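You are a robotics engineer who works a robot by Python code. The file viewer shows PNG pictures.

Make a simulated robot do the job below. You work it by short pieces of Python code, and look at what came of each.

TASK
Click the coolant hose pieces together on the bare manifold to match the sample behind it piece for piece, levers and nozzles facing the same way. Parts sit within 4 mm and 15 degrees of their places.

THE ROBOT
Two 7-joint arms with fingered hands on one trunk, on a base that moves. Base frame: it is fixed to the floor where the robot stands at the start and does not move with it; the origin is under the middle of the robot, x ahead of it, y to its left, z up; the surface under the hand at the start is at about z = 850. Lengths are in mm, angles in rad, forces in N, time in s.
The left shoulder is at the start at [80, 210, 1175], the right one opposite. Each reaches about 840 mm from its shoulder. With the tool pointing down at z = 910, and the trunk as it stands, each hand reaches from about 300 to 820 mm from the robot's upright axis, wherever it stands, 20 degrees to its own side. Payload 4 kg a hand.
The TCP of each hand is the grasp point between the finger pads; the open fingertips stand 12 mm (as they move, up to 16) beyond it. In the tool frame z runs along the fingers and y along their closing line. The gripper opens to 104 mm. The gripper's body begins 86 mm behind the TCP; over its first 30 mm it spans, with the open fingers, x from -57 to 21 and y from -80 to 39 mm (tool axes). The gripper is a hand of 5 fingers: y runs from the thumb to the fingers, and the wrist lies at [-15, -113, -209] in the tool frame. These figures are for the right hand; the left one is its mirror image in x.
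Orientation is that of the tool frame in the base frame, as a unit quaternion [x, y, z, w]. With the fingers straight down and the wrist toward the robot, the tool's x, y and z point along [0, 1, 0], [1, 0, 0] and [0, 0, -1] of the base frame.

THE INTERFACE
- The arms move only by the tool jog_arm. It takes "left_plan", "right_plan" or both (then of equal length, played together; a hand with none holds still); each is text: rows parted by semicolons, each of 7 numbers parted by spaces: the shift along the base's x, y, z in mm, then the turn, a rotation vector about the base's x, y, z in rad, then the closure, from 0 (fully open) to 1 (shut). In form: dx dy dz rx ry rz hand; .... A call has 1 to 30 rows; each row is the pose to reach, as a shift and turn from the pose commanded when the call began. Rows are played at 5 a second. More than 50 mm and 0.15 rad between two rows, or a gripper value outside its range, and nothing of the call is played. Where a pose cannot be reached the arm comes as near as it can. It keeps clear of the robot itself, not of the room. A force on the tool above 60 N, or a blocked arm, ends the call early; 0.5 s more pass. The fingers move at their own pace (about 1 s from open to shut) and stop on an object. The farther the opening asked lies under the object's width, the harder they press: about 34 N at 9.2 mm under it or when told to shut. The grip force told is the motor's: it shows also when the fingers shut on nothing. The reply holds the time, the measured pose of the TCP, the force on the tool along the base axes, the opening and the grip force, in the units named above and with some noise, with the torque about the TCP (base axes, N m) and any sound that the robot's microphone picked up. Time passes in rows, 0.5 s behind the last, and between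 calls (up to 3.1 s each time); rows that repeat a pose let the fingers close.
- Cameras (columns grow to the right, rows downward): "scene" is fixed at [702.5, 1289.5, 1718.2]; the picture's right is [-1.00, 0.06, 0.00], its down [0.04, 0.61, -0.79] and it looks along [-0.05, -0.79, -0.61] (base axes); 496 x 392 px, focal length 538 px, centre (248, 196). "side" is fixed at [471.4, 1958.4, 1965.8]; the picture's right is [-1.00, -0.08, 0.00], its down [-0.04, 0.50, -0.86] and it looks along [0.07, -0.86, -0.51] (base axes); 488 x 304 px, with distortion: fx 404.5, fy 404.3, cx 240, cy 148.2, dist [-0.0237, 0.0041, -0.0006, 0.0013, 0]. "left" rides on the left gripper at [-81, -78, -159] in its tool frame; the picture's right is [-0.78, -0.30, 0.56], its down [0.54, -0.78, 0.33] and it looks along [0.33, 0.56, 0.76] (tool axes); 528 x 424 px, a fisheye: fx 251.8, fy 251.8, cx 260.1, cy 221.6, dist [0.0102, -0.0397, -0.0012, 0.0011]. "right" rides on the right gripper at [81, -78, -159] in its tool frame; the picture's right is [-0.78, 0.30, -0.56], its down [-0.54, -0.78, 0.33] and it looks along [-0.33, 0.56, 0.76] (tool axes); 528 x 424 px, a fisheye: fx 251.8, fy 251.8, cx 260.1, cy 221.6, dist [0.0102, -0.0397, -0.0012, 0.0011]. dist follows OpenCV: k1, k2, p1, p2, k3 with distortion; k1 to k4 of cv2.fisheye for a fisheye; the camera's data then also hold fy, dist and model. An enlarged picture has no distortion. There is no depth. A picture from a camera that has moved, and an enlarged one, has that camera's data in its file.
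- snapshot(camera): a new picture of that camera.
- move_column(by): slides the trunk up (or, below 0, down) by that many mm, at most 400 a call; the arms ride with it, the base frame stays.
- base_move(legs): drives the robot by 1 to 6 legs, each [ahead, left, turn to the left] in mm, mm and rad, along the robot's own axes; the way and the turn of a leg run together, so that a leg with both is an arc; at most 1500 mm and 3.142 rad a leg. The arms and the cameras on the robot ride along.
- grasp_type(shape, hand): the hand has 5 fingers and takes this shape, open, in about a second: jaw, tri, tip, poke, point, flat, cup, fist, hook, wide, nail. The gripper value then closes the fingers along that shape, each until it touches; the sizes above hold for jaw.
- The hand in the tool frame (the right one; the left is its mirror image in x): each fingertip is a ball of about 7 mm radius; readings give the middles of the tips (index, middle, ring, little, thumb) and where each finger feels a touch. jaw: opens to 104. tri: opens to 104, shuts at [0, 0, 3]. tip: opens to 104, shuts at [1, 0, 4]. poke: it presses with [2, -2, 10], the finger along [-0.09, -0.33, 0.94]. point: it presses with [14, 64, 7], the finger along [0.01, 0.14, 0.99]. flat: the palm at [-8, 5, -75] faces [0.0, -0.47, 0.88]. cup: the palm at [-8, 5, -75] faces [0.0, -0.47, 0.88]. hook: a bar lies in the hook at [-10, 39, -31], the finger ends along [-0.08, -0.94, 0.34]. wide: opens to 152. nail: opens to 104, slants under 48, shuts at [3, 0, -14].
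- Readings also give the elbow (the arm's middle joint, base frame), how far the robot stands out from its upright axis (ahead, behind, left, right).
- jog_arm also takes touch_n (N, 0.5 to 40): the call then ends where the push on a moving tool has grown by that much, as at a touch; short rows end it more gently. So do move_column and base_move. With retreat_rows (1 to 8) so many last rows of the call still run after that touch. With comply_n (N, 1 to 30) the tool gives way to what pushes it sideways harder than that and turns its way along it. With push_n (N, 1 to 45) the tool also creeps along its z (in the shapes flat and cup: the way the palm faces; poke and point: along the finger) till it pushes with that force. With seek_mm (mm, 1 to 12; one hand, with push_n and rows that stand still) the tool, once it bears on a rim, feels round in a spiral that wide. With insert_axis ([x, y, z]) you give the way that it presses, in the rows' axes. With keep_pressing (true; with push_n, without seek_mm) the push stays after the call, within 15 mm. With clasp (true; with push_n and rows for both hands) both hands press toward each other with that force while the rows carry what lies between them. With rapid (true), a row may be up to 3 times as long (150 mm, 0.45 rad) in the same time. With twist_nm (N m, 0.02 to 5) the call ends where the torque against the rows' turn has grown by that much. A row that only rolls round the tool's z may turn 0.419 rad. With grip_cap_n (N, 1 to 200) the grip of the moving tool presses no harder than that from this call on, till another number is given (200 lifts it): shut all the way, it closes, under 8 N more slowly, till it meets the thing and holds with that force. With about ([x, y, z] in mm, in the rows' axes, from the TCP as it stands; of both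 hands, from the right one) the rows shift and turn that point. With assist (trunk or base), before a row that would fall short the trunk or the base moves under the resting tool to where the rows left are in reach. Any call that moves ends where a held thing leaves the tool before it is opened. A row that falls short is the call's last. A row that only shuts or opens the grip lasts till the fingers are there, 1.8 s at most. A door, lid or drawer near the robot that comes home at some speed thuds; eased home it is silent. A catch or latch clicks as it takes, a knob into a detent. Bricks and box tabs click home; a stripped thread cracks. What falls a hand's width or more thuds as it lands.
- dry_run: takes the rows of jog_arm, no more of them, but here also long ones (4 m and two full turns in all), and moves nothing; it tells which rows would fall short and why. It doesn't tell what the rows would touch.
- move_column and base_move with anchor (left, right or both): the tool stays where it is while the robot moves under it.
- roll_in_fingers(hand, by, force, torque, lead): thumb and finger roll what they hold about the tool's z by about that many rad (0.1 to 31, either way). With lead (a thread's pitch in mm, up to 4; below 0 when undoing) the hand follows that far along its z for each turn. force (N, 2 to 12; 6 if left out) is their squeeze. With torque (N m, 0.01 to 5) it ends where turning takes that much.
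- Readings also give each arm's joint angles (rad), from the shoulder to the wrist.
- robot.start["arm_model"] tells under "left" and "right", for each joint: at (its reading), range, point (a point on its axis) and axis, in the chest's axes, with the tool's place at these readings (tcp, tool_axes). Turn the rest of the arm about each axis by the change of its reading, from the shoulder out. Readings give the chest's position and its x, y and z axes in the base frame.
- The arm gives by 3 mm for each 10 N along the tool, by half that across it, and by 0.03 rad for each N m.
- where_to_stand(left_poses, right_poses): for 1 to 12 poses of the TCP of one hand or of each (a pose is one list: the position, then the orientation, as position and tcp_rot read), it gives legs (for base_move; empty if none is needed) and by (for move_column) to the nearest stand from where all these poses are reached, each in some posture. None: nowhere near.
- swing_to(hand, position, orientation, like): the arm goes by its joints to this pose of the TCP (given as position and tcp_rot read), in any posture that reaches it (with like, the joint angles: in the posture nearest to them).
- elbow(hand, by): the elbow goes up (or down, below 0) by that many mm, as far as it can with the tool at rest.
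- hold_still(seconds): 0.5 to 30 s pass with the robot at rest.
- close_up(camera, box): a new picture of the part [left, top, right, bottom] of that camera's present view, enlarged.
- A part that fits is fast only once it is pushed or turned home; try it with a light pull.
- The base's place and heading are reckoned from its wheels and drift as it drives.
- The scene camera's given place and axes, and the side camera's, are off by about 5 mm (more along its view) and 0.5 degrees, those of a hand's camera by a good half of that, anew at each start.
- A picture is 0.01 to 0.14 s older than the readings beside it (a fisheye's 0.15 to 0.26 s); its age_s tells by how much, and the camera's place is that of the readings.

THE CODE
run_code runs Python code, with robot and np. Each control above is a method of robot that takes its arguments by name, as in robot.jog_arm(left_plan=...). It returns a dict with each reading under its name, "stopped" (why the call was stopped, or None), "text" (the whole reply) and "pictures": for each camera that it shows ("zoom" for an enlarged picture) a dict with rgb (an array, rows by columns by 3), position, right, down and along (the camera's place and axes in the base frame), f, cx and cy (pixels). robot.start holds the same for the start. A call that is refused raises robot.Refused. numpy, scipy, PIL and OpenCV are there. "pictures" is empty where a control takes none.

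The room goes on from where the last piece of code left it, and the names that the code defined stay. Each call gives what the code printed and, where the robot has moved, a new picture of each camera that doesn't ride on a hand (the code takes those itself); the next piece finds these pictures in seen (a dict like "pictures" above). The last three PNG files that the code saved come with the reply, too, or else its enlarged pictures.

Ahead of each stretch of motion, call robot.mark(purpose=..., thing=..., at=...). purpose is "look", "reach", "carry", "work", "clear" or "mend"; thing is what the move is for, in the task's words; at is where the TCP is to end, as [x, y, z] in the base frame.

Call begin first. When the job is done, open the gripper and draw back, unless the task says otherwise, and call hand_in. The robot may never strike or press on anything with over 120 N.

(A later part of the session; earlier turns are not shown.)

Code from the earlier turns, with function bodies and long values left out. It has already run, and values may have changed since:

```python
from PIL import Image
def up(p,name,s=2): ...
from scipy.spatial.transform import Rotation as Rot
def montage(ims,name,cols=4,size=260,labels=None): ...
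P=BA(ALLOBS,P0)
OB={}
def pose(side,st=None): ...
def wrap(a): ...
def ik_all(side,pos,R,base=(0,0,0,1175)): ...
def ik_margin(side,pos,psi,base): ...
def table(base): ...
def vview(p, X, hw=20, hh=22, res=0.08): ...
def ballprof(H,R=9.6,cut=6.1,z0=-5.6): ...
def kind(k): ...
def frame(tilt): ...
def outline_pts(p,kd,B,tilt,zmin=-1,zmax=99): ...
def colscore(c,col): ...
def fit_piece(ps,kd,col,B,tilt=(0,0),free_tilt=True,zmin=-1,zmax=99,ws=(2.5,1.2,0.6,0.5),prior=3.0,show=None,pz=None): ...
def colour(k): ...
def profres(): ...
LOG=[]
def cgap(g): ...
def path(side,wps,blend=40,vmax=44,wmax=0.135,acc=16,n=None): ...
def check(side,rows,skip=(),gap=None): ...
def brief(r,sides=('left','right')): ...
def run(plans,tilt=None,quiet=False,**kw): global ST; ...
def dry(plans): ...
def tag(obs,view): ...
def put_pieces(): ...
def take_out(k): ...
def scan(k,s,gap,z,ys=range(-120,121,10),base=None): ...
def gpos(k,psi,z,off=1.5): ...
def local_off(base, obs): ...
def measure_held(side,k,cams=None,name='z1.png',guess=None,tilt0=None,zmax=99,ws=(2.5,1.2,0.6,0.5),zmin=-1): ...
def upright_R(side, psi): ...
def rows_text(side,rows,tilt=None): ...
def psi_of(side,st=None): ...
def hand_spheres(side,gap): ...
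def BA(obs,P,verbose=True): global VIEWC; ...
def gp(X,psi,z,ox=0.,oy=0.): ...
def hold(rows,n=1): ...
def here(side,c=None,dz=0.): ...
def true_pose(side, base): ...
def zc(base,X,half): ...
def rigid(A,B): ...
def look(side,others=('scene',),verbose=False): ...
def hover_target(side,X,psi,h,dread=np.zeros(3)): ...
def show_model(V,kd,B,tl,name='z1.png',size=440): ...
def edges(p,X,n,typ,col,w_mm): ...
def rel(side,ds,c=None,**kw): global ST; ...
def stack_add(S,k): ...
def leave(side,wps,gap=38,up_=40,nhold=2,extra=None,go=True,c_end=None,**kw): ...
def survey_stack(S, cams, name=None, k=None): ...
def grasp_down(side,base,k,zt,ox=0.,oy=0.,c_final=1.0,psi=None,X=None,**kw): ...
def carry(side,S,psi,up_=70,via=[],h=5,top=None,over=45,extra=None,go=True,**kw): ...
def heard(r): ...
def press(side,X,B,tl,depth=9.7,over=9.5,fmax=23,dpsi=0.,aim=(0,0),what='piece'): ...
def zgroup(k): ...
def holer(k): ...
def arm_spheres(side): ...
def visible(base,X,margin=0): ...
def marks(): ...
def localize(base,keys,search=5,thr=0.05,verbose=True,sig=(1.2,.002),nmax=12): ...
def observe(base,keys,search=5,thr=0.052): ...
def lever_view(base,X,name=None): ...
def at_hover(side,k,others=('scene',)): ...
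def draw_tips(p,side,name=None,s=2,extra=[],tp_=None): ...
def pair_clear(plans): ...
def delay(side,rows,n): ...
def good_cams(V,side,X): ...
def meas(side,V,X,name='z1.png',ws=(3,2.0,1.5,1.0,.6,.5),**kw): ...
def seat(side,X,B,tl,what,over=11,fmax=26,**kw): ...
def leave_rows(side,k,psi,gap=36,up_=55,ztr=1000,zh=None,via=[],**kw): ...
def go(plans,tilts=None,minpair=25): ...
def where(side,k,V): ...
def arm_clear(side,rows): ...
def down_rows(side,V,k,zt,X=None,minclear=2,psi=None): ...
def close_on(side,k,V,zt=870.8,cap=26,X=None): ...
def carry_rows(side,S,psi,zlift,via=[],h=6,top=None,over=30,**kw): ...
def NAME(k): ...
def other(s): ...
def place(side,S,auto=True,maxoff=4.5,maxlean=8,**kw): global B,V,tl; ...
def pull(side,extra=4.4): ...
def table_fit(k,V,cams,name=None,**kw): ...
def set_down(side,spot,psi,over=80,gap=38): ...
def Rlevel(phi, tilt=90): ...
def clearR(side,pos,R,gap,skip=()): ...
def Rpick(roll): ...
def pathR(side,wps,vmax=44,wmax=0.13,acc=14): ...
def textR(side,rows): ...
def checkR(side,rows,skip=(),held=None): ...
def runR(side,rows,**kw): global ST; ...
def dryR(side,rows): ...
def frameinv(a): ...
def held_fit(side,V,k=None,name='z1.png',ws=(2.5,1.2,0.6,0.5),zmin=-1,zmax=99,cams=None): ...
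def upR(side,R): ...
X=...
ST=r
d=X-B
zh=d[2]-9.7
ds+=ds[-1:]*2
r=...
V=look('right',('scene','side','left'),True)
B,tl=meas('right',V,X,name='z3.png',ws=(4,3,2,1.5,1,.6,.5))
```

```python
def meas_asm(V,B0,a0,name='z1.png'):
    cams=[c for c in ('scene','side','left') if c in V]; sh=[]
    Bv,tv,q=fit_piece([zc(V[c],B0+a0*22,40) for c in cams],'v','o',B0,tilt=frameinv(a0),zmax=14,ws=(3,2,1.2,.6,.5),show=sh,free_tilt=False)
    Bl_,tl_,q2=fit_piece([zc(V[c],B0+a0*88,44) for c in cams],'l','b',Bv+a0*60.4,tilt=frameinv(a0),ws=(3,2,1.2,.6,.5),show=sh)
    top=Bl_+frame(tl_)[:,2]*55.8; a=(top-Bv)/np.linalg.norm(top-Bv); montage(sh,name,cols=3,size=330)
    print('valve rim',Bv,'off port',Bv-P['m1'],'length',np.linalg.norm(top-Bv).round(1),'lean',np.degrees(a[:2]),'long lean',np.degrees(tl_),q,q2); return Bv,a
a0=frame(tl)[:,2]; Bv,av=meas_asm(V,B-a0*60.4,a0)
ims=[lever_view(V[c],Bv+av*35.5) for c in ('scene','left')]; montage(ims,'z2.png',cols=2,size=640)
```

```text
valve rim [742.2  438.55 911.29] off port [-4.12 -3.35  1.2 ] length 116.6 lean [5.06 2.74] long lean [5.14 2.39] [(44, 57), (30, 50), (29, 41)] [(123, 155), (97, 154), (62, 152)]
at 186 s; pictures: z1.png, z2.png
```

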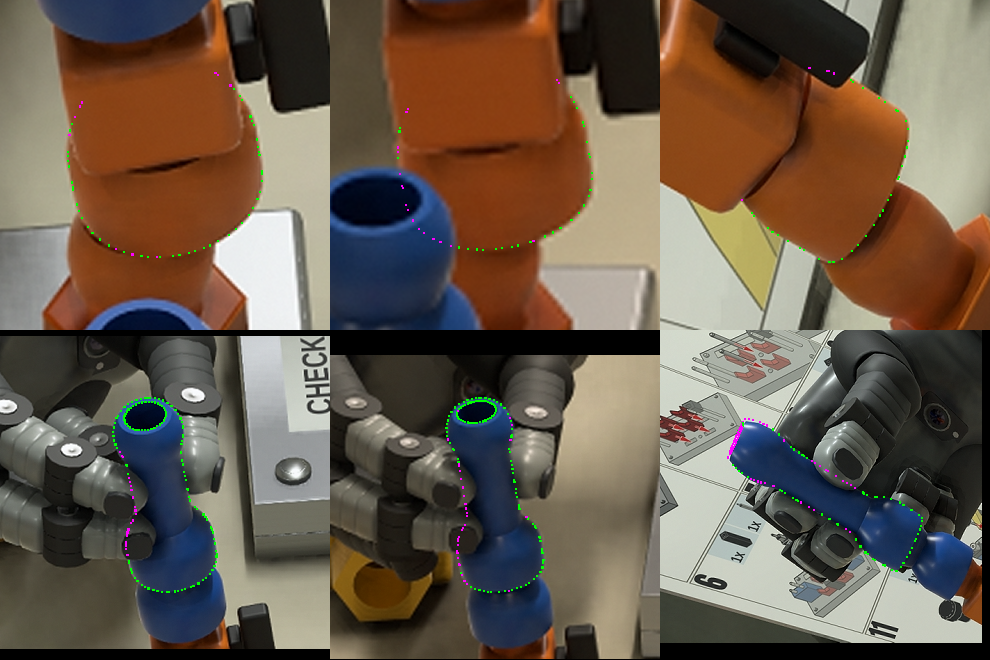

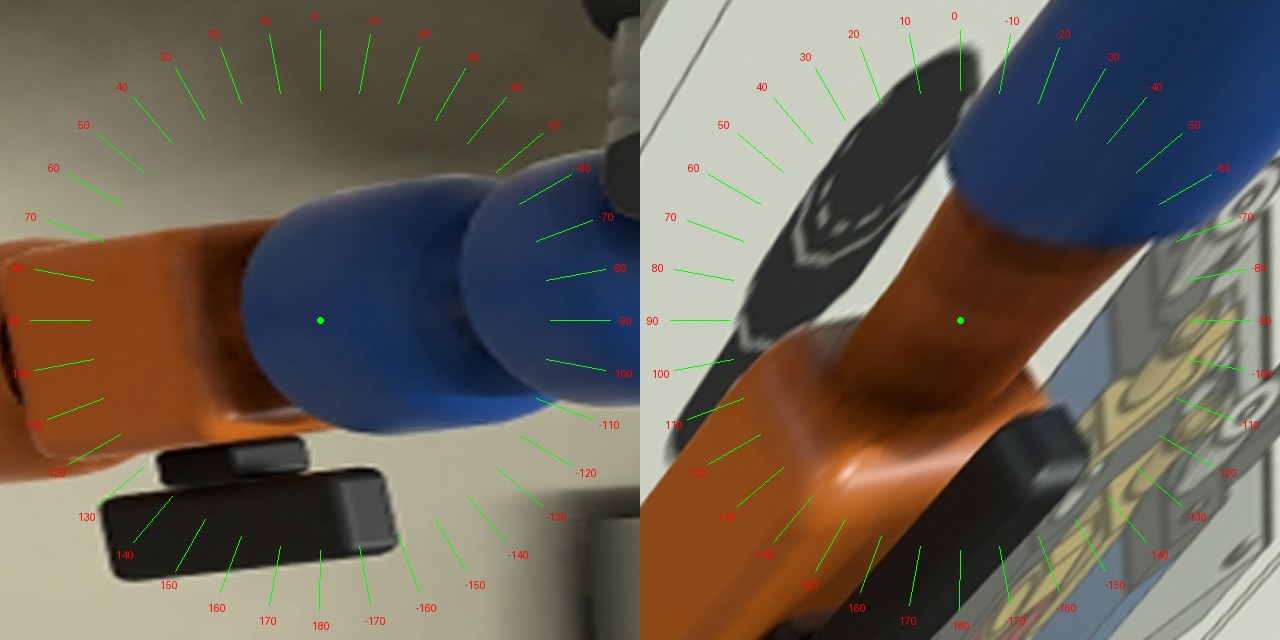

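```python
def fix_rows(Bv,av,goal,dyaw=0.,n=3,lift_first=4):
    t,R=pose('right'); ax=np.cross(av,[0,0,1.]); rv=ax/np.linalg.norm(ax)*np.arcsin(np.linalg.norm(ax))+[0,0,np.radians(dyaw)]
    tt,RT=true_pose('right',V['right']); piv=Bv-(tt-t); rows=[(t+[0,0,lift_first],R,1.0)] if lift_first else []
    for f in np.linspace(0,1,n+1)[1:]:
        Q=Rot.from_rotvec(rv*f).as_matrix(); sh_=(goal-Bv)*f; sh_[2]=lift_first+(goal[2]-Bv[2]-lift_first)*f; rows.append((piv+sh_+Q@(t-piv),Q@R,1.0))
    return rows
rows=fix_rows(Bv,av,P['m1']+[0,0,8.5]); rows+=[rows[-1]]*3; print(checkR('right',rows+[(rows[-1][0]-[0,0,18],rows[-1][1],1.)],skip=('SC','SClever')))
robot.mark(purpose='mend',thing='right hose: set its valve back on the port',at=list(rows[-1][0]-[0,0,15]))
r=runR('right',rows,grip_cap_n=20); print(r['right_fingertips'],r.get('right_touch'))
V=look('right',('scene','side','left')); Bv,av=meas_asm(V,P['m1']+[0,0,6.5],np.array([0,0,1.]))
ims=[lever_view(V[c],Bv+av*35.5) for c in ('scene','left')]; montage(ims,'z2.png',cols=2,size=640)
```

```text
((np.float64(18.9), 'br1', 7), (1, 'st1'), array([493.,  65., 996.]), np.float64(0.38))
t 187.6 stopped None ["right joints allow a turn about the tool's z of: [2.269, -0.873]"]
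  right [744.8, 439.4, 1002.3] psi 37.8 lean [ 28.49 -49.71] F [-0.7, -0.2, -0.1] T [0.01, -0.04, -0.01] gap 10.5 grip 20.6 elbow [490.0, 58.7, 995.2] q [ 0.4   0.74 -1.1   1.01  2.41 -1.01 -0.32]
[[9.1, 13.1, 3.8], [-8.0, 11.0, 4.4], [-24.9, -3.4, -65.4], [-36.9, -5.7, -71.5], [5.3, -11.2, 2.0]] [[9.0, 8.7, 2.9], [-7.4, 7.0, 2.8], None, None, [3.2, -5.9, 2.2]]
valve rim [743.16 442.25 916.35] off port [-3.16  0.34  6.27] length 116.0 lean [ 0.78 -0.48] long lean [ 0.8  -0.54] [(48, 56), (34, 50), (32, 40)] [(124, 155), (86, 154), (64, 149)]
at 188 s; pictures: scene, side, z1.png, z2.png
```

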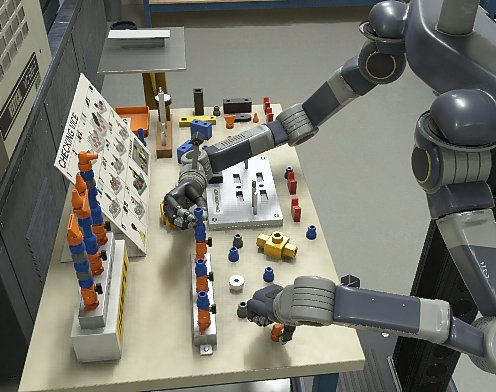

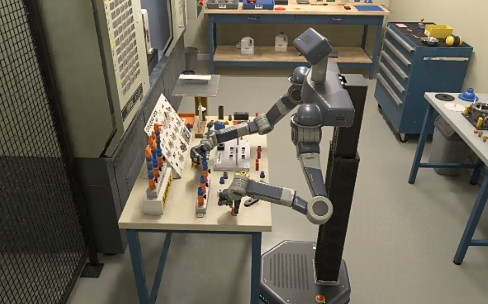

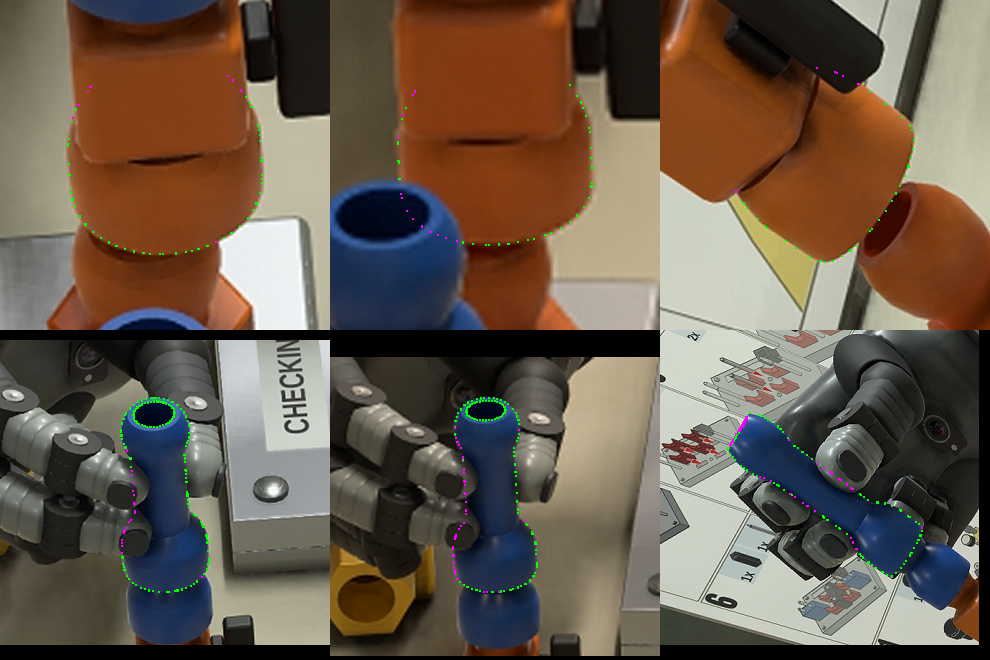

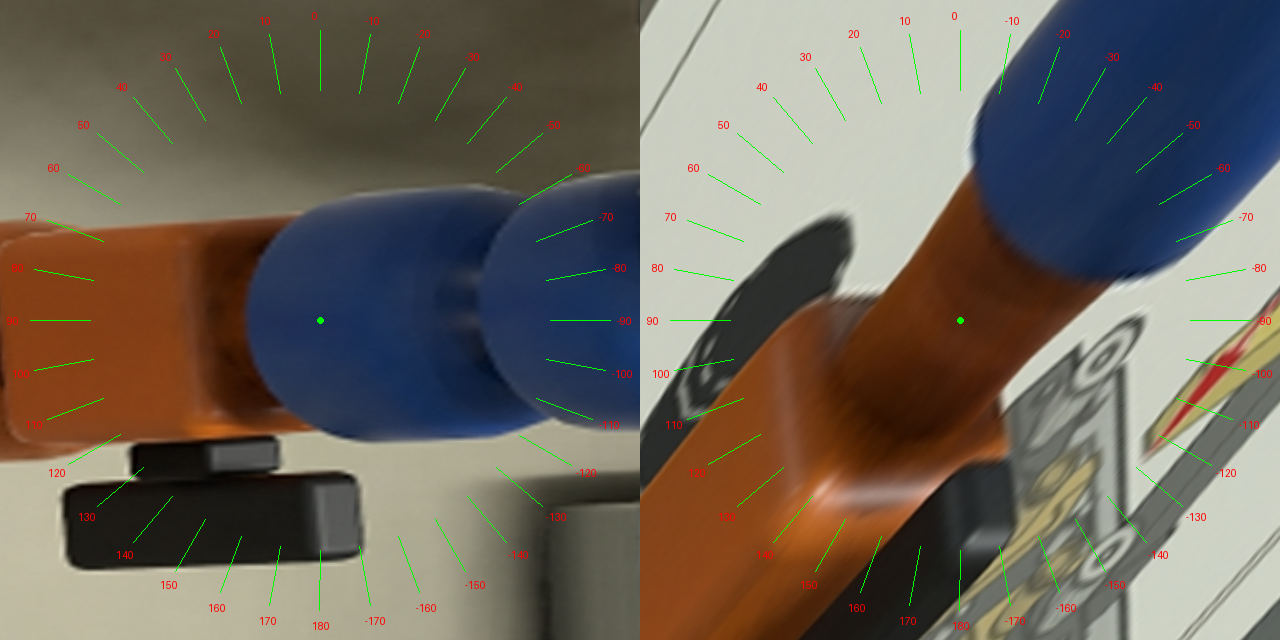

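```python
import inspect
V=look('right',('scene','side','left'))
print(Bv,av)
Bv,av=meas_asm(V,Bv,av)
print(pose('right'))
```

```text
[743.16 442.25 916.35] [ 0.01 -0.01  1.  ]
valve rim [743.07 442.31 916.28] off port [-3.25  0.41  6.2 ] length 116.1 lean [ 0.84 -0.51] long lean [ 0.85 -0.56] [(50, 54), (28, 49), (28, 40)] [(128, 155), (94, 154), (63, 149)]
(array([ 744.8,  439.4, 1002.3]), array([[-0.12,  0.86, -0.5 ],
       [-0.08,  0.49,  0.87],
       [ 0.99,  0.14,  0.01]]))
at 188 s; pictures: z1.png
```

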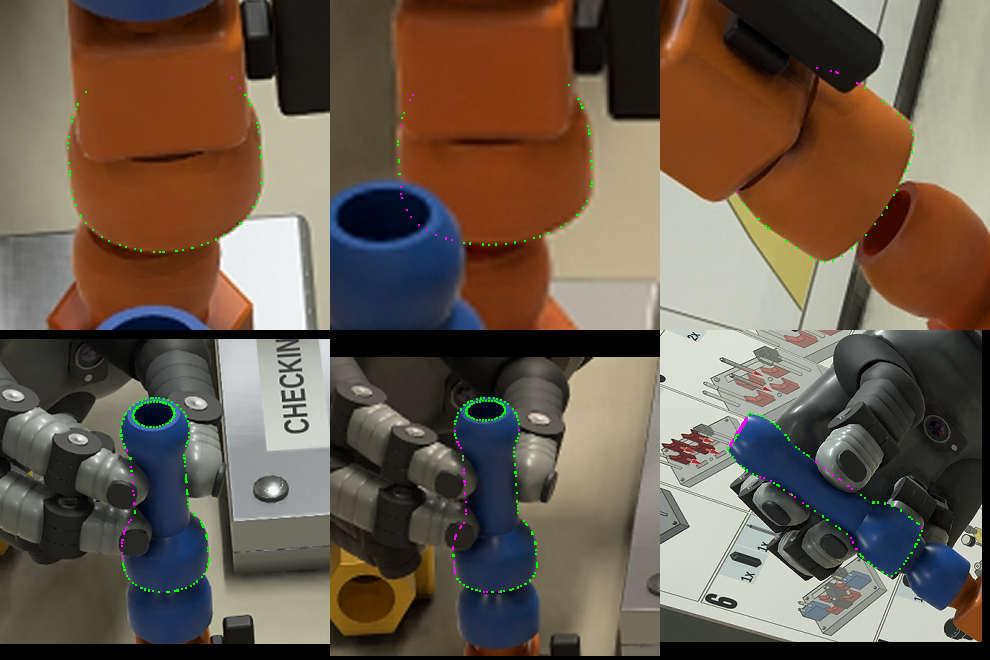

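```python
robot.mark(purpose='mend',thing='valve back onto the right port',at=[748.0,439.0,986.5])
rows=fix_rows(Bv,av,P['m1']+[0,0,2.5],lift_first=0,n=2)
rows=rows+[rows[-1]]*3
print(dryR('right',rows)); 
r=runR('right',rows)
V=look('right',('scene','side','left'))
Bv,av=meas_asm(V,P['m1']+[0,0,2.5],np.array([0,0,1.]))
```

```text
['every row is in reach']
t 188.7 stopped None ["right joints allow a turn about the tool's z of: [2.269, -0.873]"]
  right [747.6, 439.2, 998.7] psi 38.2 lean [ 28.45 -49.73] F [0.1, 0.9, 0.0] T [-0.01, -0.03, -0.03] gap 10.7 grip 19.7 elbow [489.7, 62.1, 996.7] q [ 0.39  0.74 -1.09  1.    2.4  -1.02 -0.34]
valve rim [744.51 438.21 913.19] off port [-1.82 -3.69  3.11] length 115.7 lean [1.2  1.98] long lean [1.11 2.39] [(47, 56), (29, 49), (22, 41)] [(121, 154), (96, 154), (72, 150)]
at 189 s; pictures: scene, side, z1.png
```

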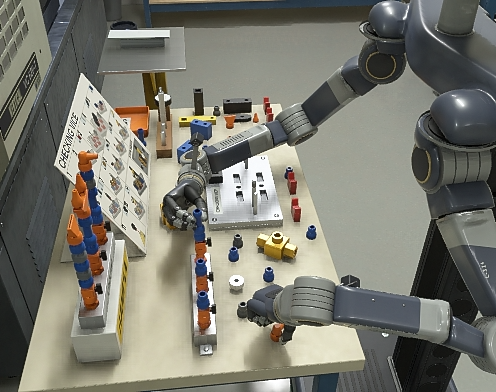

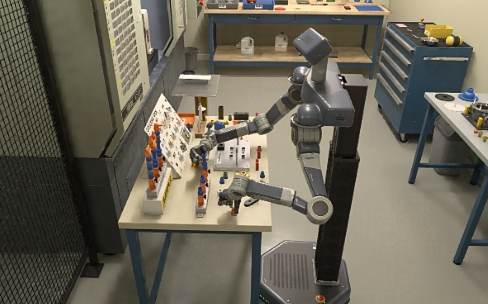

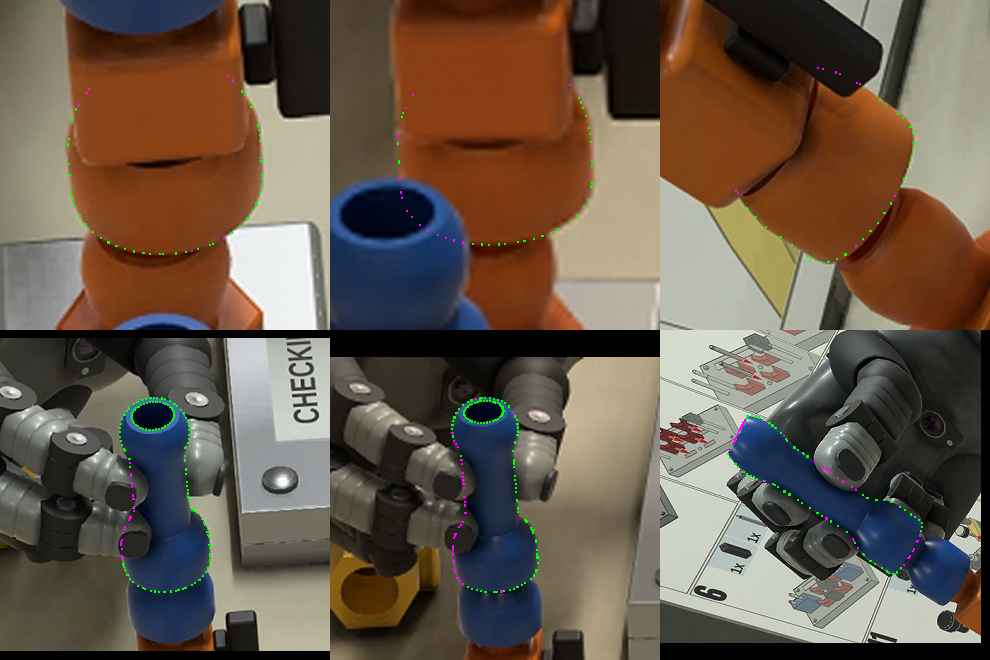

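```python
R0=Rot.from_quat(LOG[-2]['right_tcp_rot']).as_matrix(); t,R=pose('right')
print('rot change deg',np.degrees(Rot.from_matrix(R@R0.T).as_rotvec()), 'asked',np.degrees(Rot.from_matrix(rows[-1][1]@R0.T).as_rotvec()), t-rows[-1][0])
for l in LOG[-8:]:
    print(l['t'],l['right_position'],np.round(Rot.from_quat(l['right_tcp_rot']).as_matrix()[:,0],3),l['right_finger_gap'],l['right_grasp_force'],l['right_wrist_force'],l['stopped'])
print(ST['text'])
tt,RT=true_pose('right',V['right']); print(tt-t, np.degrees(Rot.from_matrix(RT@R.T).as_rotvec()))
V=look('right',('scene','side','left'))
Bv,av=meas_asm(V,Bv,av)
```

```text
rot change deg [-0.59 -0.88 -0.04] asked [-0.51 -0.84  0.  ] [ 0.79 -0.55  0.09]
174.6 [744.9, 440.9, 1064.4] [-0.03 -0.03  1.  ] 12.8 17.8 [-0.5, 0.4, -0.7] None
177.7 [747.9, 438.9, 1005.6] [-0.03 -0.03  1.  ] 12.8 17.8 [0.9, 0.0, -0.2] None
180.1 [748.3, 439.0, 986.0] [-0.03 -0.04  1.  ] 10.3 24.0 [1.1, 1.1, 13.9] None
181.8 [747.6, 439.8, 993.0] [-0.03 -0.03  1.  ] 9.4 24.7 [-0.2, -0.2, -0.5] None
183.1 [747.3, 438.7, 1002.1] [-0.03 -0.03  1.  ] 9.6 23.9 [-0.1, -0.4, -0.3] None
186.0 [750.6, 439.0, 996.2] [-0.04 -0.04  1.  ] 10.5 28.1 [0.9, 0.9, 4.0] stopped in row 9 (right hand): the force on the tool changed by as much as was asked; the commanded pose now lies on the row's line, as far along as the tool got
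187.6 [744.8, 439.4, 1002.3] [-0.12 -0.08  0.99] 10.5 20.6 [-0.7, -0.2, -0.1] None
188.7 [747.6, 439.2, 998.7] [-0.13 -0.07  0.99] 10.7 19.7 [0.1, 0.9, 0.0] None
t: 188.7
left_position: [598.9, 622.1, 873.6]
left_tcp_rot: [0.976, 0.217, 0.007, 0.009]
left_wrist_force: [0.1, 0.1, -0.7]
left_mean force: [0.04, -0.09, 0.05]
left_wrist_torque: [0.01, 0.01, 0.01]
left_finger_gap: 40.0
left_grasp_force: 0.0
left_shape: tip
left_fingertips: [[-0.3, 26.1, 3.8], [7.9, -3.5, -47.3], [24.5, -7.1, -55.9], [36.7, -8.6, -61.8], [0.0, -27.6, 1.5]]
left_joint angles: [1.689, 0.88, -1.665, 1.862, 1.433, -1.3, -1.018]
left_elbow: [270.6, 801.0, 1035.0]
right_position: [747.6, 439.2, 998.7]
right_tcp_rot: [0.31, 0.639, 0.397, -0.581]
right_wrist_force: [0.1, 0.9, 0.0]
right_mean force: [-0.04, -0.17, -0.22]
right_wrist_torque: [-0.01, -0.03, -0.03]
right_finger_gap: 10.7
right_grasp_force: 19.7
right_shape: tri
right_fingertips: [[9.1, 14.5, 3.0], [-8.5, 11.0, 3.2], [-24.9, -3.4, -65.4], [-36.9, -5.7, -71.5], [5.7, -11.6, 2.5]]
right_touch: [[9.5, 9.0, 3.2], [-9.3, 6.1, 2.7], -, -, [4.6, -6.6, 1.9]]
right_joint angles: [0.394, 0.742, -1.093, 0.995, 2.405, -1.016, -0.34]
right_elbow: [489.7, 62.1, 996.7]
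right joints allow a turn about the tool's z of: [2.269, -0.873]
trunk travel left (down, up): [-599.0, 241.0]
robot x, y, heading: [236.9, 358.3, 0.002]
stands out: [593.0, 270.0, 508.0, 377.0]
chest position: [240.8, 361.2, 1223.8]
chest axes: [[1.0, -0.0001, -0.0022], [0.0001, 1.0, -0.0008], [0.0022, 0.0008, 1.0]]
[-1.91  1.14 -1.5 ] [-0.04  0.08  0.01]
valve rim [744.42 437.77 913.24] off port [-1.91 -4.13  3.15] length 115.7 lean [1.26 2.18] long lean [1.12 2.33] [(48, 56), (30, 50), (22, 41)] [(117, 154), (98, 154), (72, 150)]
at 189 s; pictures: z1.png
```

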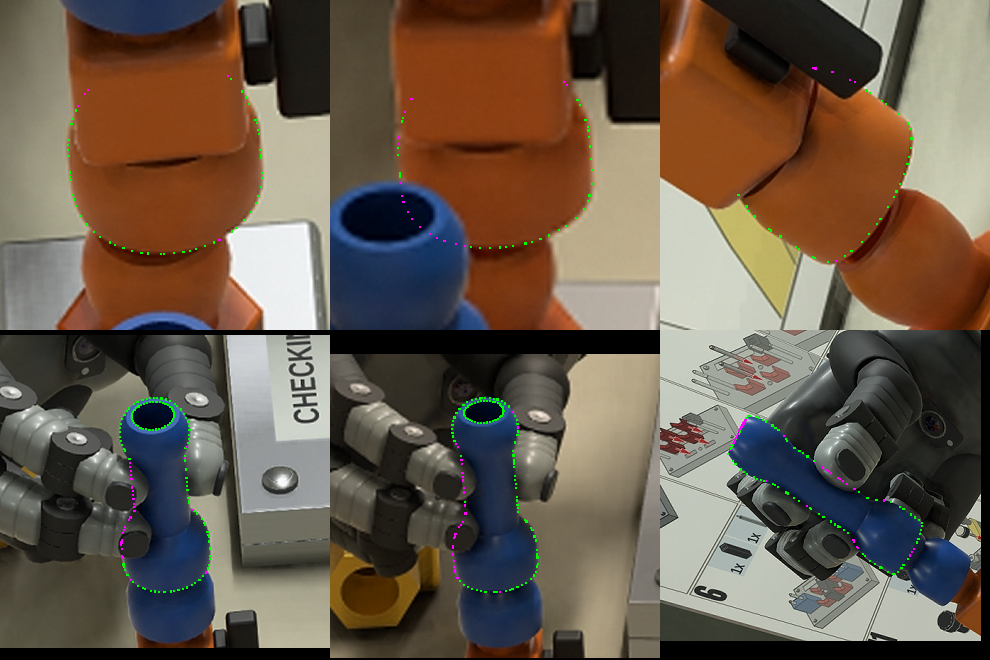

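```python
for l in LOG[-9:]:
    f=np.array(l['right_fingertips']); print(l['t'],f[[0,1,4]].tolist(),l['right_touch'],l['right_finger_gap'],l['right_grasp_force'])
im=[up(V['right'],1) if False else None]
Image.fromarray(V['right']['rgb']).resize((1056,848)).save('z1.png')
```

```text
169.5 [[7.7, 13.4, 3.3], [-9.0, 11.6, 2.9], [-0.4, -12.3, 2.0]] [[8.3, 8.4, 2.4], [-8.3, 6.9, 2.9], None, None, [-0.1, -6.8, 1.1]] 12.8 17.8
174.6 [[7.7, 13.4, 3.3], [-9.0, 11.6, 2.9], [-0.1, -10.9, 2.4]] [[7.9, 8.1, 3.6], [-8.3, 8.2, 2.7], None, None, [-0.1, -7.2, 1.9]] 12.8 17.8
177.7 [[7.7, 13.4, 3.3], [-9.0, 11.6, 2.9], [-0.1, -10.9, 2.4]] [[8.5, 7.5, 2.8], [-7.8, 7.7, 2.7], None, None, [0.3, -6.7, 2.0]] 12.8 17.8
180.1 [[9.2, 12.5, 3.7], [-4.8, 11.0, 3.9], [3.0, -10.3, 2.7]] [[8.8, 8.4, 3.9], [-5.6, 8.4, 3.4], None, None, [3.5, -5.9, 2.9]] 10.3 24.0
181.8 [[9.2, 12.5, 3.7], [-4.8, 11.0, 3.9], [1.0, -12.8, 2.3]] [[10.9, 7.2, 3.2], [-4.6, 6.8, 2.5], None, None, [1.0, -6.8, 2.6]] 9.4 24.7
183.1 [[10.0, 13.0, 2.8], [-8.2, 11.1, 3.4], [3.9, -12.2, 2.2]] [[9.8, 8.0, 4.4], [-7.2, 5.6, 3.3], None, None, [2.3, -7.3, 3.2]] 9.6 23.9
186.0 [[7.4, 13.7, 3.7], [-8.3, 12.1, 4.0], [4.3, -8.8, 1.5]] [[6.6, 10.2, 3.6], [-8.4, 8.7, 3.0], None, None, [4.4, -5.2, 2.2]] 10.5 28.1
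187.6 [[9.1, 13.1, 3.8], [-8.0, 11.0, 4.4], [5.3, -11.2, 2.0]] [[9.0, 8.7, 2.9], [-7.4, 7.0, 2.8], None, None, [3.2, -5.9, 2.2]] 10.5 20.6
188.7 [[9.1, 14.5, 3.0], [-8.5, 11.0, 3.2], [5.7, -11.6, 2.5]] [[9.5, 9.0, 3.2], [-9.3, 6.1, 2.7], None, None, [4.6, -6.6, 1.9]] 10.7 19.7
at 189 s; pictures: z1.png
```

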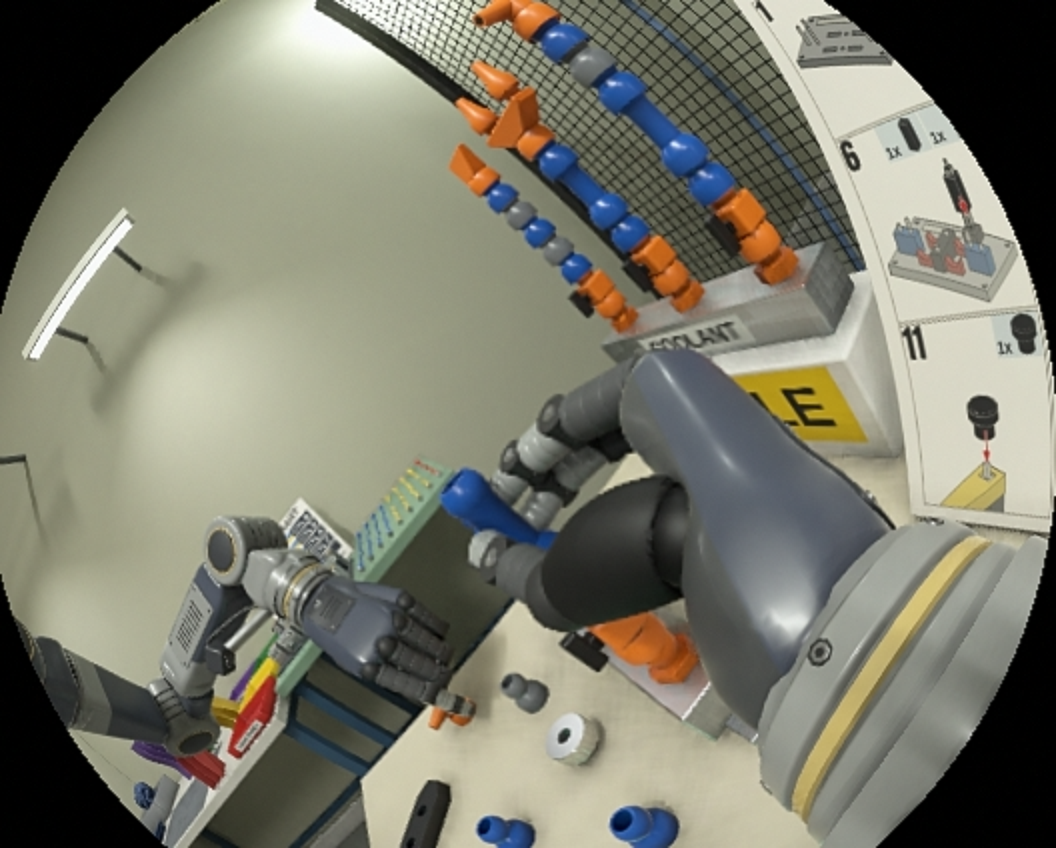

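```python
rows=fix_rows(Bv,av,P['m1']+[0,0.3,2.0],lift_first=0,n=2)
p,Q,c=rows[-1]
rows=rows+[(p-[0,0,d],Q,c) for d in (2.5,5,7,7,7)]
print(dryR('right',rows)); 
r=runR('right',rows,touch_n=6)
print(r['right_mean force'] if 'right_mean force' in r else None, r['right_fingertips'])
V=look('right',('scene','side','left'))
Bv,av=meas_asm(V,P['m1']+[0,0,-3],np.array([0,0,1.]))
```

```text
['every row is in reach']
t 190.6 stopped None ["right joints allow a turn about the tool's z of: [2.269, -0.698]"]
  right [749.4, 439.8, 988.5] psi 40.0 lean [ 28.41 -49.75] F [0.0, -0.4, -0.5] T [0.0, -0.07, 0.01] gap 10.5 grip 20.2 elbow [490.0, 69.1, 990.6] q [ 0.35  0.72 -1.05  0.93  2.44 -1.06 -0.42]
[0.52, 0.22, -0.36] [[6.6, 14.1, 4.0], [-8.3, 10.8, 4.4], [-24.9, -3.4, -65.4], [-36.9, -5.7, -71.5], [5.6, -8.9, 2.2]]
valve rim [745.71 441.61 904.16] off port [-0.62 -0.3  -5.92] length 116.4 lean [1.08 1.06] long lean [1.09 0.86] [(38, 56), (20, 49), (31, 40)] [(116, 154), (98, 154), (69, 150)]
at 191 s; pictures: scene, side, z1.png
```

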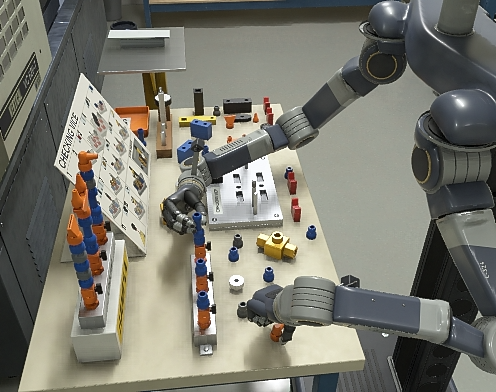

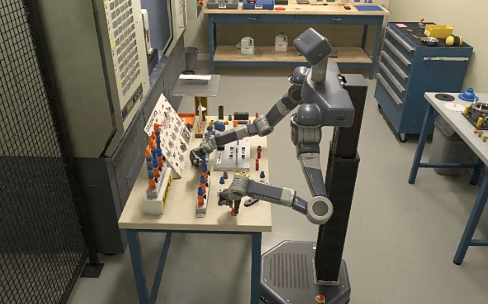

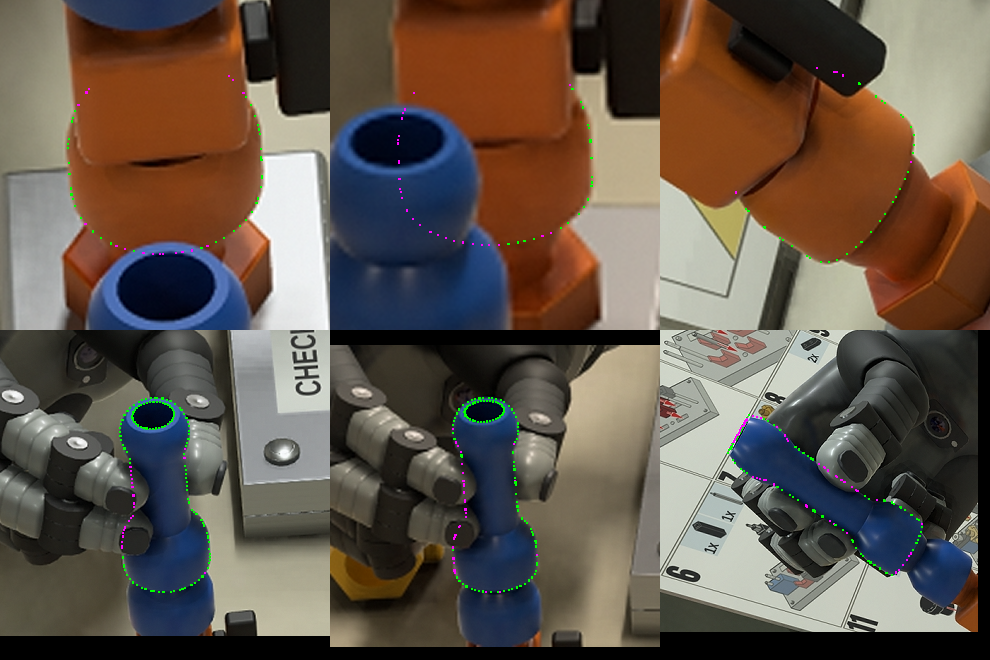

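```python
t,R=pose('right')
for d in (0,5,10,16): print(d,checkR('right',[(t-[0,0,d],R,1.0)],skip=('SC','SC_','SClever')))
print([ (k,v) for k,v in OB.items() if k.startswith('st1')] if isinstance(OB,dict) else None)
X=Bv+[0,0,21]
a=lever_view(V['scene'],X); b=lever_view(V['side'],X)
c=Image.fromarray(zc(V['scene'],np.array([626,76,957.]),70)['rgb']); d=Image.fromarray(zc(V['side'],np.array([626,76,957.]),70)['rgb'])
montage([a,b,c,d],'z1.png',cols=2,size=480)
```

```text
0 ((np.float64(18.3), 'br1', 0), (2, 'st1'), array([496.,  67., 997.]), np.float64(0.37))
5 ((np.float64(14.4), 'br1', 0), (2, 'st1'), array([495.,  69., 996.]), np.float64(0.37))
10 ((np.float64(10.7), 'br1', 0), (2, 'st1'), array([495.,  70., 996.]), np.float64(0.37))
16 ((np.float64(6.5), 'br1', 0), (3, 'st1'), array([495.,  73., 995.]), np.float64(0.36))
[('st1', ('c', np.float64(625.3601865087801), np.float64(76.04950466904668), 5, 5, 957, 0))]
at 191 s; pictures: z1.png
```

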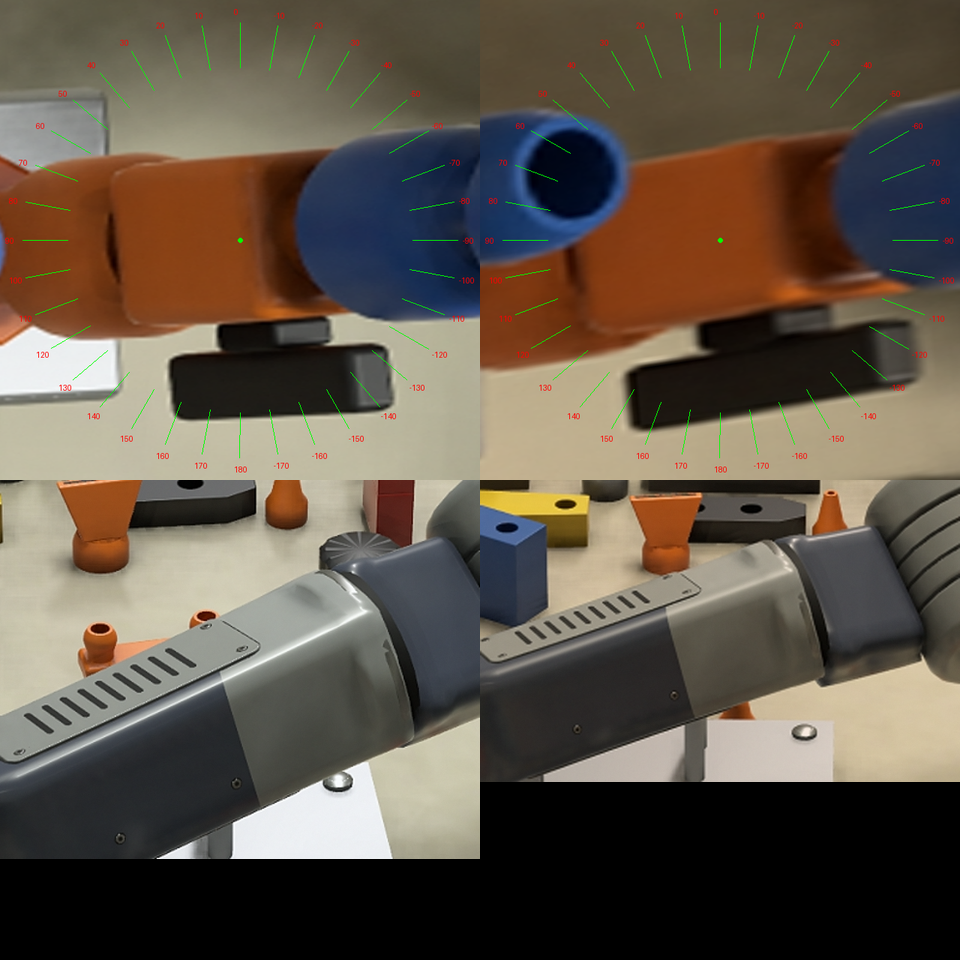

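```python
robot.mark(purpose='work',thing='click the valve home on the right port',at=[749.5,440.0,984.5])
r=rel('right',[(0.2,0.1,-d) for d in (3,6,9,11.5,14,14)],touch_n=20)
print(r['text'].split('\n')[:3], r['right_fingertips'],r['right_wrist_torque'])
V=look('right',('scene','side','left'))
Bv,av=meas_asm(V,P['m1']+[0,0,-9],np.array([0,0,1.]))
```

```text
t 192.1 | None | [] [750.1, 440.7, 982.9] F [0.4, -0.8, 15.3] None gap 10.1 20.3
['t: 192.1', 'left_position: [600.2, 621.9, 873.4]', 'left_tcp_rot: [0.976, 0.217, 0.008, 0.009]'] [[6.8, 15.2, 4.1], [-8.6, 12.2, 4.2], [-24.9, -3.4, -65.4], [-36.9, -5.7, -71.5], [8.8, -8.8, 1.9]] [0.1, -0.11, -0.05]
valve rim [745.92 441.82 900.45] off port [-0.4  -0.08 -9.63] length 116.0 lean [1.21 1.01] long lean [1.34 1.01] [(33, 55), (23, 49), (32, 41)] [(119, 155), (92, 154), (44, 150)]
at 192 s; pictures: scene, side, z1.png
```

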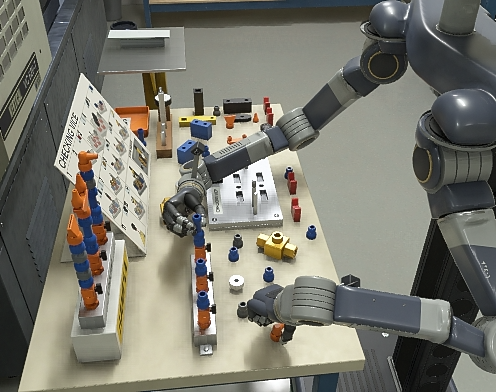

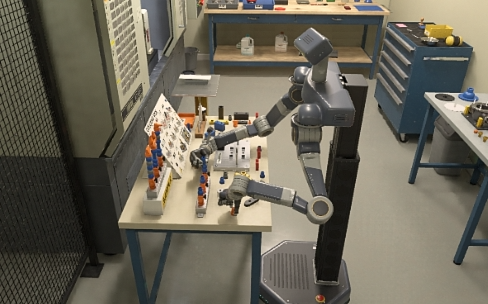

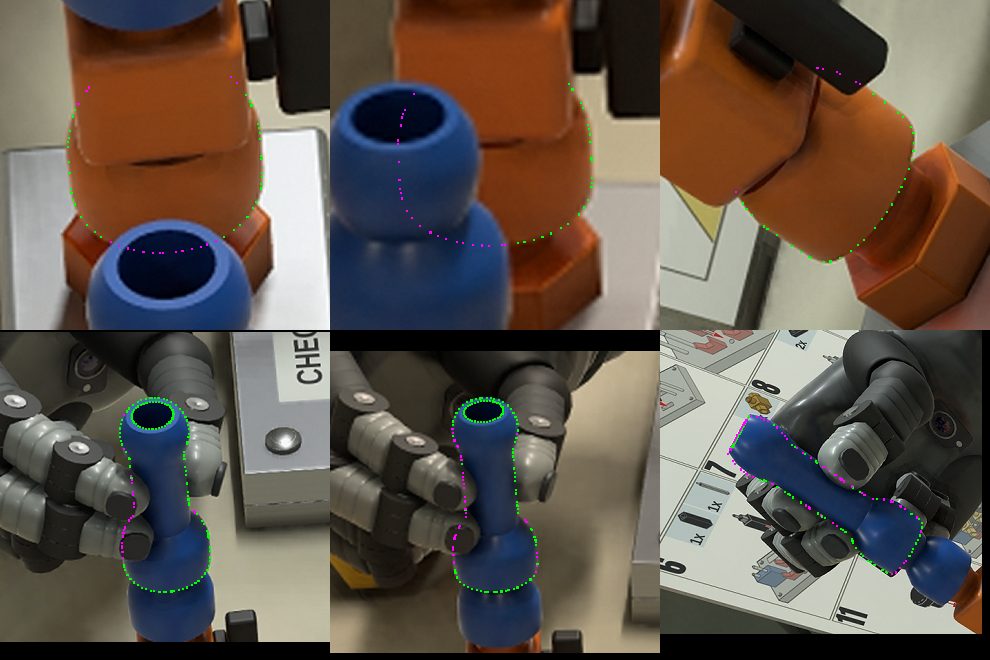

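```python
r=rel('right',[(-0.3,-0.3,-2),(-0.6,-0.6,-4),(-0.6,-0.6,-4)],touch_n=10)
print(r['text'].split('\n')[:3], r['right_fingertips'],r['right_wrist_torque'])
V=look('right',('scene','side','left'))
Bv,av=meas_asm(V,P['m1']+[0,0,-9.7],np.array([0,0,1.]))
```

```text
t 192.9 | None | [] [747.8, 439.6, 982.2] F [-0.7, 0.2, 18.3] None gap 10.5 19.6
['t: 192.9', 'left_position: [600.1, 622.0, 873.5]', 'left_tcp_rot: [0.976, 0.217, 0.008, 0.009]'] [[8.6, 14.7, 4.1], [-8.6, 12.2, 4.2], [-24.9, -3.4, -65.4], [-36.9, -5.7, -71.5], [7.9, -8.7, 1.2]] [0.11, -0.11, 0.01]
valve rim [745.95 441.84 900.52] off port [-0.38 -0.06 -9.57] length 115.9 lean [1.12 0.48] long lean [1.1  0.55] [(33, 55), (20, 49), (29, 42)] [(124, 155), (97, 154), (74, 150)]
at 193 s; pictures: scene, side, z1.png
```

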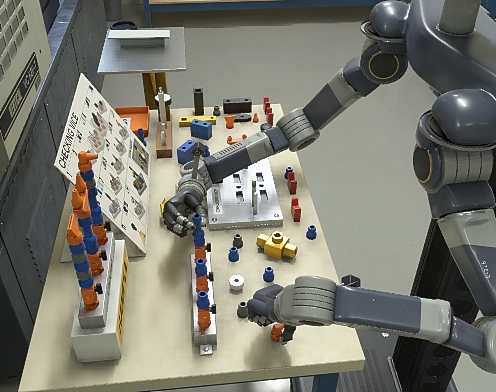

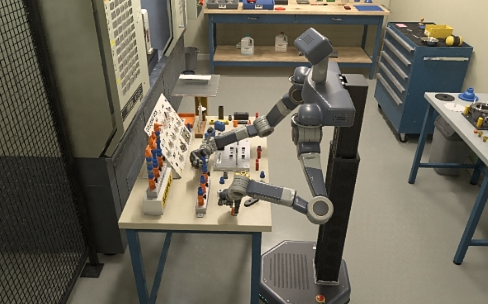

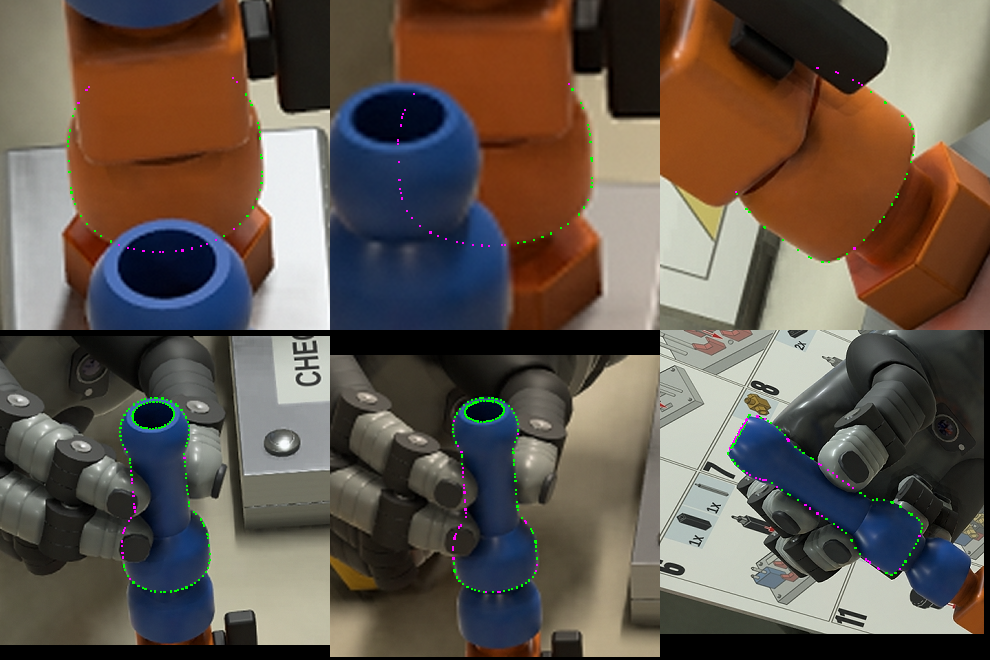

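```python
for i,l in enumerate(LOG):
    h=heard(l)
    big=max(abs(l['left_wrist_force'][2]),abs(l['right_wrist_force'][2]))>3
    if h or big: print(i,l['t'],h,'| L',l['left_position'],l['left_wrist_force'],'| R',l['right_position'],l['right_wrist_force'],(l['stopped'] or '')[:30])
```

```text
15 62.3  | L [743.6, 528.8, 935.0] [0.8, 0.4, 4.2] | R [767.0, 71.1, 1099.3] [0.0, -0.2, -0.8] 
16 63.9 heard: snap | L [744.0, 528.2, 933.0] [-0.4, 3.4, 18.3] | R [766.5, 70.0, 1100.7] [-0.1, -0.2, -0.3] 
22 83.1 heard: snap | L [737.7, 614.3, 930.7] [-2.6, 4.3, 18.9] | R [767.1, 70.3, 1098.9] [0.4, -0.3, -0.4] 
23 85.4 heard: pop | L [740.2, 614.5, 940.7] [0.2, 0.4, -0.6] | R [767.8, 70.4, 1099.6] [-0.2, -0.1, 0.1] 
25 88.6 heard: snap | L [737.5, 616.2, 929.9] [-1.0, 3.3, 22.0] | R [765.9, 70.0, 1100.3] [0.0, 0.8, -0.8] 
26 89.9  | L [738.9, 615.6, 930.4] [-0.8, 0.8, -6.0] | R [765.5, 72.3, 1099.0] [-0.3, -0.1, -0.6] 
31 103.9 heard: snap | L [735.4, 614.8, 976.5] [0.2, 0.0, -0.1] | R [745.9, 442.4, 931.3] [-0.4, -3.4, 17.7] 
33 107.4 heard: snap | L [738.3, 613.2, 958.6] [-3.0, 2.3, 22.2] | R [746.1, 441.3, 934.0] [2.9, -0.3, -3.7] 
34 108.7  | L [737.3, 614.0, 960.3] [1.5, 1.0, -6.1] | R [746.6, 441.6, 934.0] [-2.5, -0.9, -3.0] 
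35 109.4  | L [737.3, 613.9, 960.3] [1.7, 2.6, -5.4] | R [746.7, 441.6, 934.2] [-1.8, -1.1, -4.7] 
40 122.6 heard: snap | L [603.0, 533.2, 871.4] [-0.3, 0.1, -0.2] | R [745.8, 445.5, 959.6] [-3.6, -1.0, 17.4] 
41 123.9  | L [603.9, 533.4, 870.7] [-0.2, 0.3, -1.2] | R [745.8, 445.1, 960.2] [-1.7, 0.3, -7.7] 
42 126.5  | L [604.0, 531.1, 870.4] [-0.2, 0.3, 0.1] | R [745.8, 445.1, 960.2] [-3.1, -0.4, -6.9] 
44 134.7 heard: snap | L [743.6, 527.2, 959.3] [-2.0, 0.1, 19.0] | R [540.8, -55.7, 934.2] [1.0, 0.1, 0.3] 
46 136.7  | L [743.9, 527.7, 960.8] [-0.7, -1.2, -7.4] | R [542.1, -55.1, 935.5] [-0.4, -0.6, 0.0] 
51 151.3 heard: thud | L [654.1, 612.6, 1020.4] [-0.5, 0.3, 0.0] | R [610.9, 125.5, 1046.9] [1.2, 0.2, -0.8] stopped in row 18 (right hand)
61 180.1 heard: snap | L [599.7, 623.9, 872.8] [-0.5, 1.0, -0.5] | R [748.3, 439.0, 986.0] [1.1, 1.1, 13.9] 
62 181.8 heard: pop | L [599.1, 622.1, 873.5] [0.1, 0.5, -0.7] | R [747.6, 439.8, 993.0] [-0.2, -0.2, -0.5] 
64 186.0  | L [599.2, 622.2, 873.6] [0.2, -0.5, 0.2] | R [750.6, 439.0, 996.2] [0.9, 0.9, 4.0] stopped in row 9 (right hand):
68 192.1  | L [600.2, 621.9, 873.4] [0.0, -0.5, 0.4] | R [750.1, 440.7, 982.9] [0.4, -0.8, 15.3] 
69 192.9  | L [600.1, 622.0, 873.5] [-0.4, -0.1, 0.5] | R [747.8, 439.6, 982.2] [-0.7, 0.2, 18.3]
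at 193 s; pictures: none, as the robot has not moved
```

```python
r=rel('right',[(-0.5,-0.2,-2.5),(-1,-0.4,-5),(-1,-0.4,-5),(-1,-0.4,-5)],touch_n=9)
print(r['right_fingertips'],r['right_wrist_torque'],r['right_elbow'])
V=look('right',('scene','side','left'))
Bv,av=meas_asm(V,P['m1']+[0,0,-9.7],np.array([0,0,1.]))
for i in (22,23,24,25): print(LOG[i]['left_position'])
```

```text
t 193.9 | None | [] [745.9, 438.8, 981.3] F [0.5, 0.1, 26.0] [0.66, 0.02, 25.92] gap 10.9 19.8
[[8.7, 15.7, 4.6], [-7.3, 13.9, 4.3], [-24.9, -3.4, -65.4], [-36.9, -5.7, -71.5], [8.3, -8.5, 0.5]] [0.16, -0.15, -0.02] [491.0, 68.8, 992.5]
valve rim [746.   441.75 900.44] off port [-0.32 -0.15 -9.64] length 115.9 lean [0.61 0.04] long lean [0.61 0.1 ] [(29, 56), (21, 49), (33, 42)] [(120, 154), (87, 154), (77, 150)]
[737.7, 614.3, 930.7]
[740.2, 614.5, 940.7]
[737.9, 614.8, 948.3]
[737.5, 616.2, 929.9]
at 194 s; pictures: scene, side, z1.png
```

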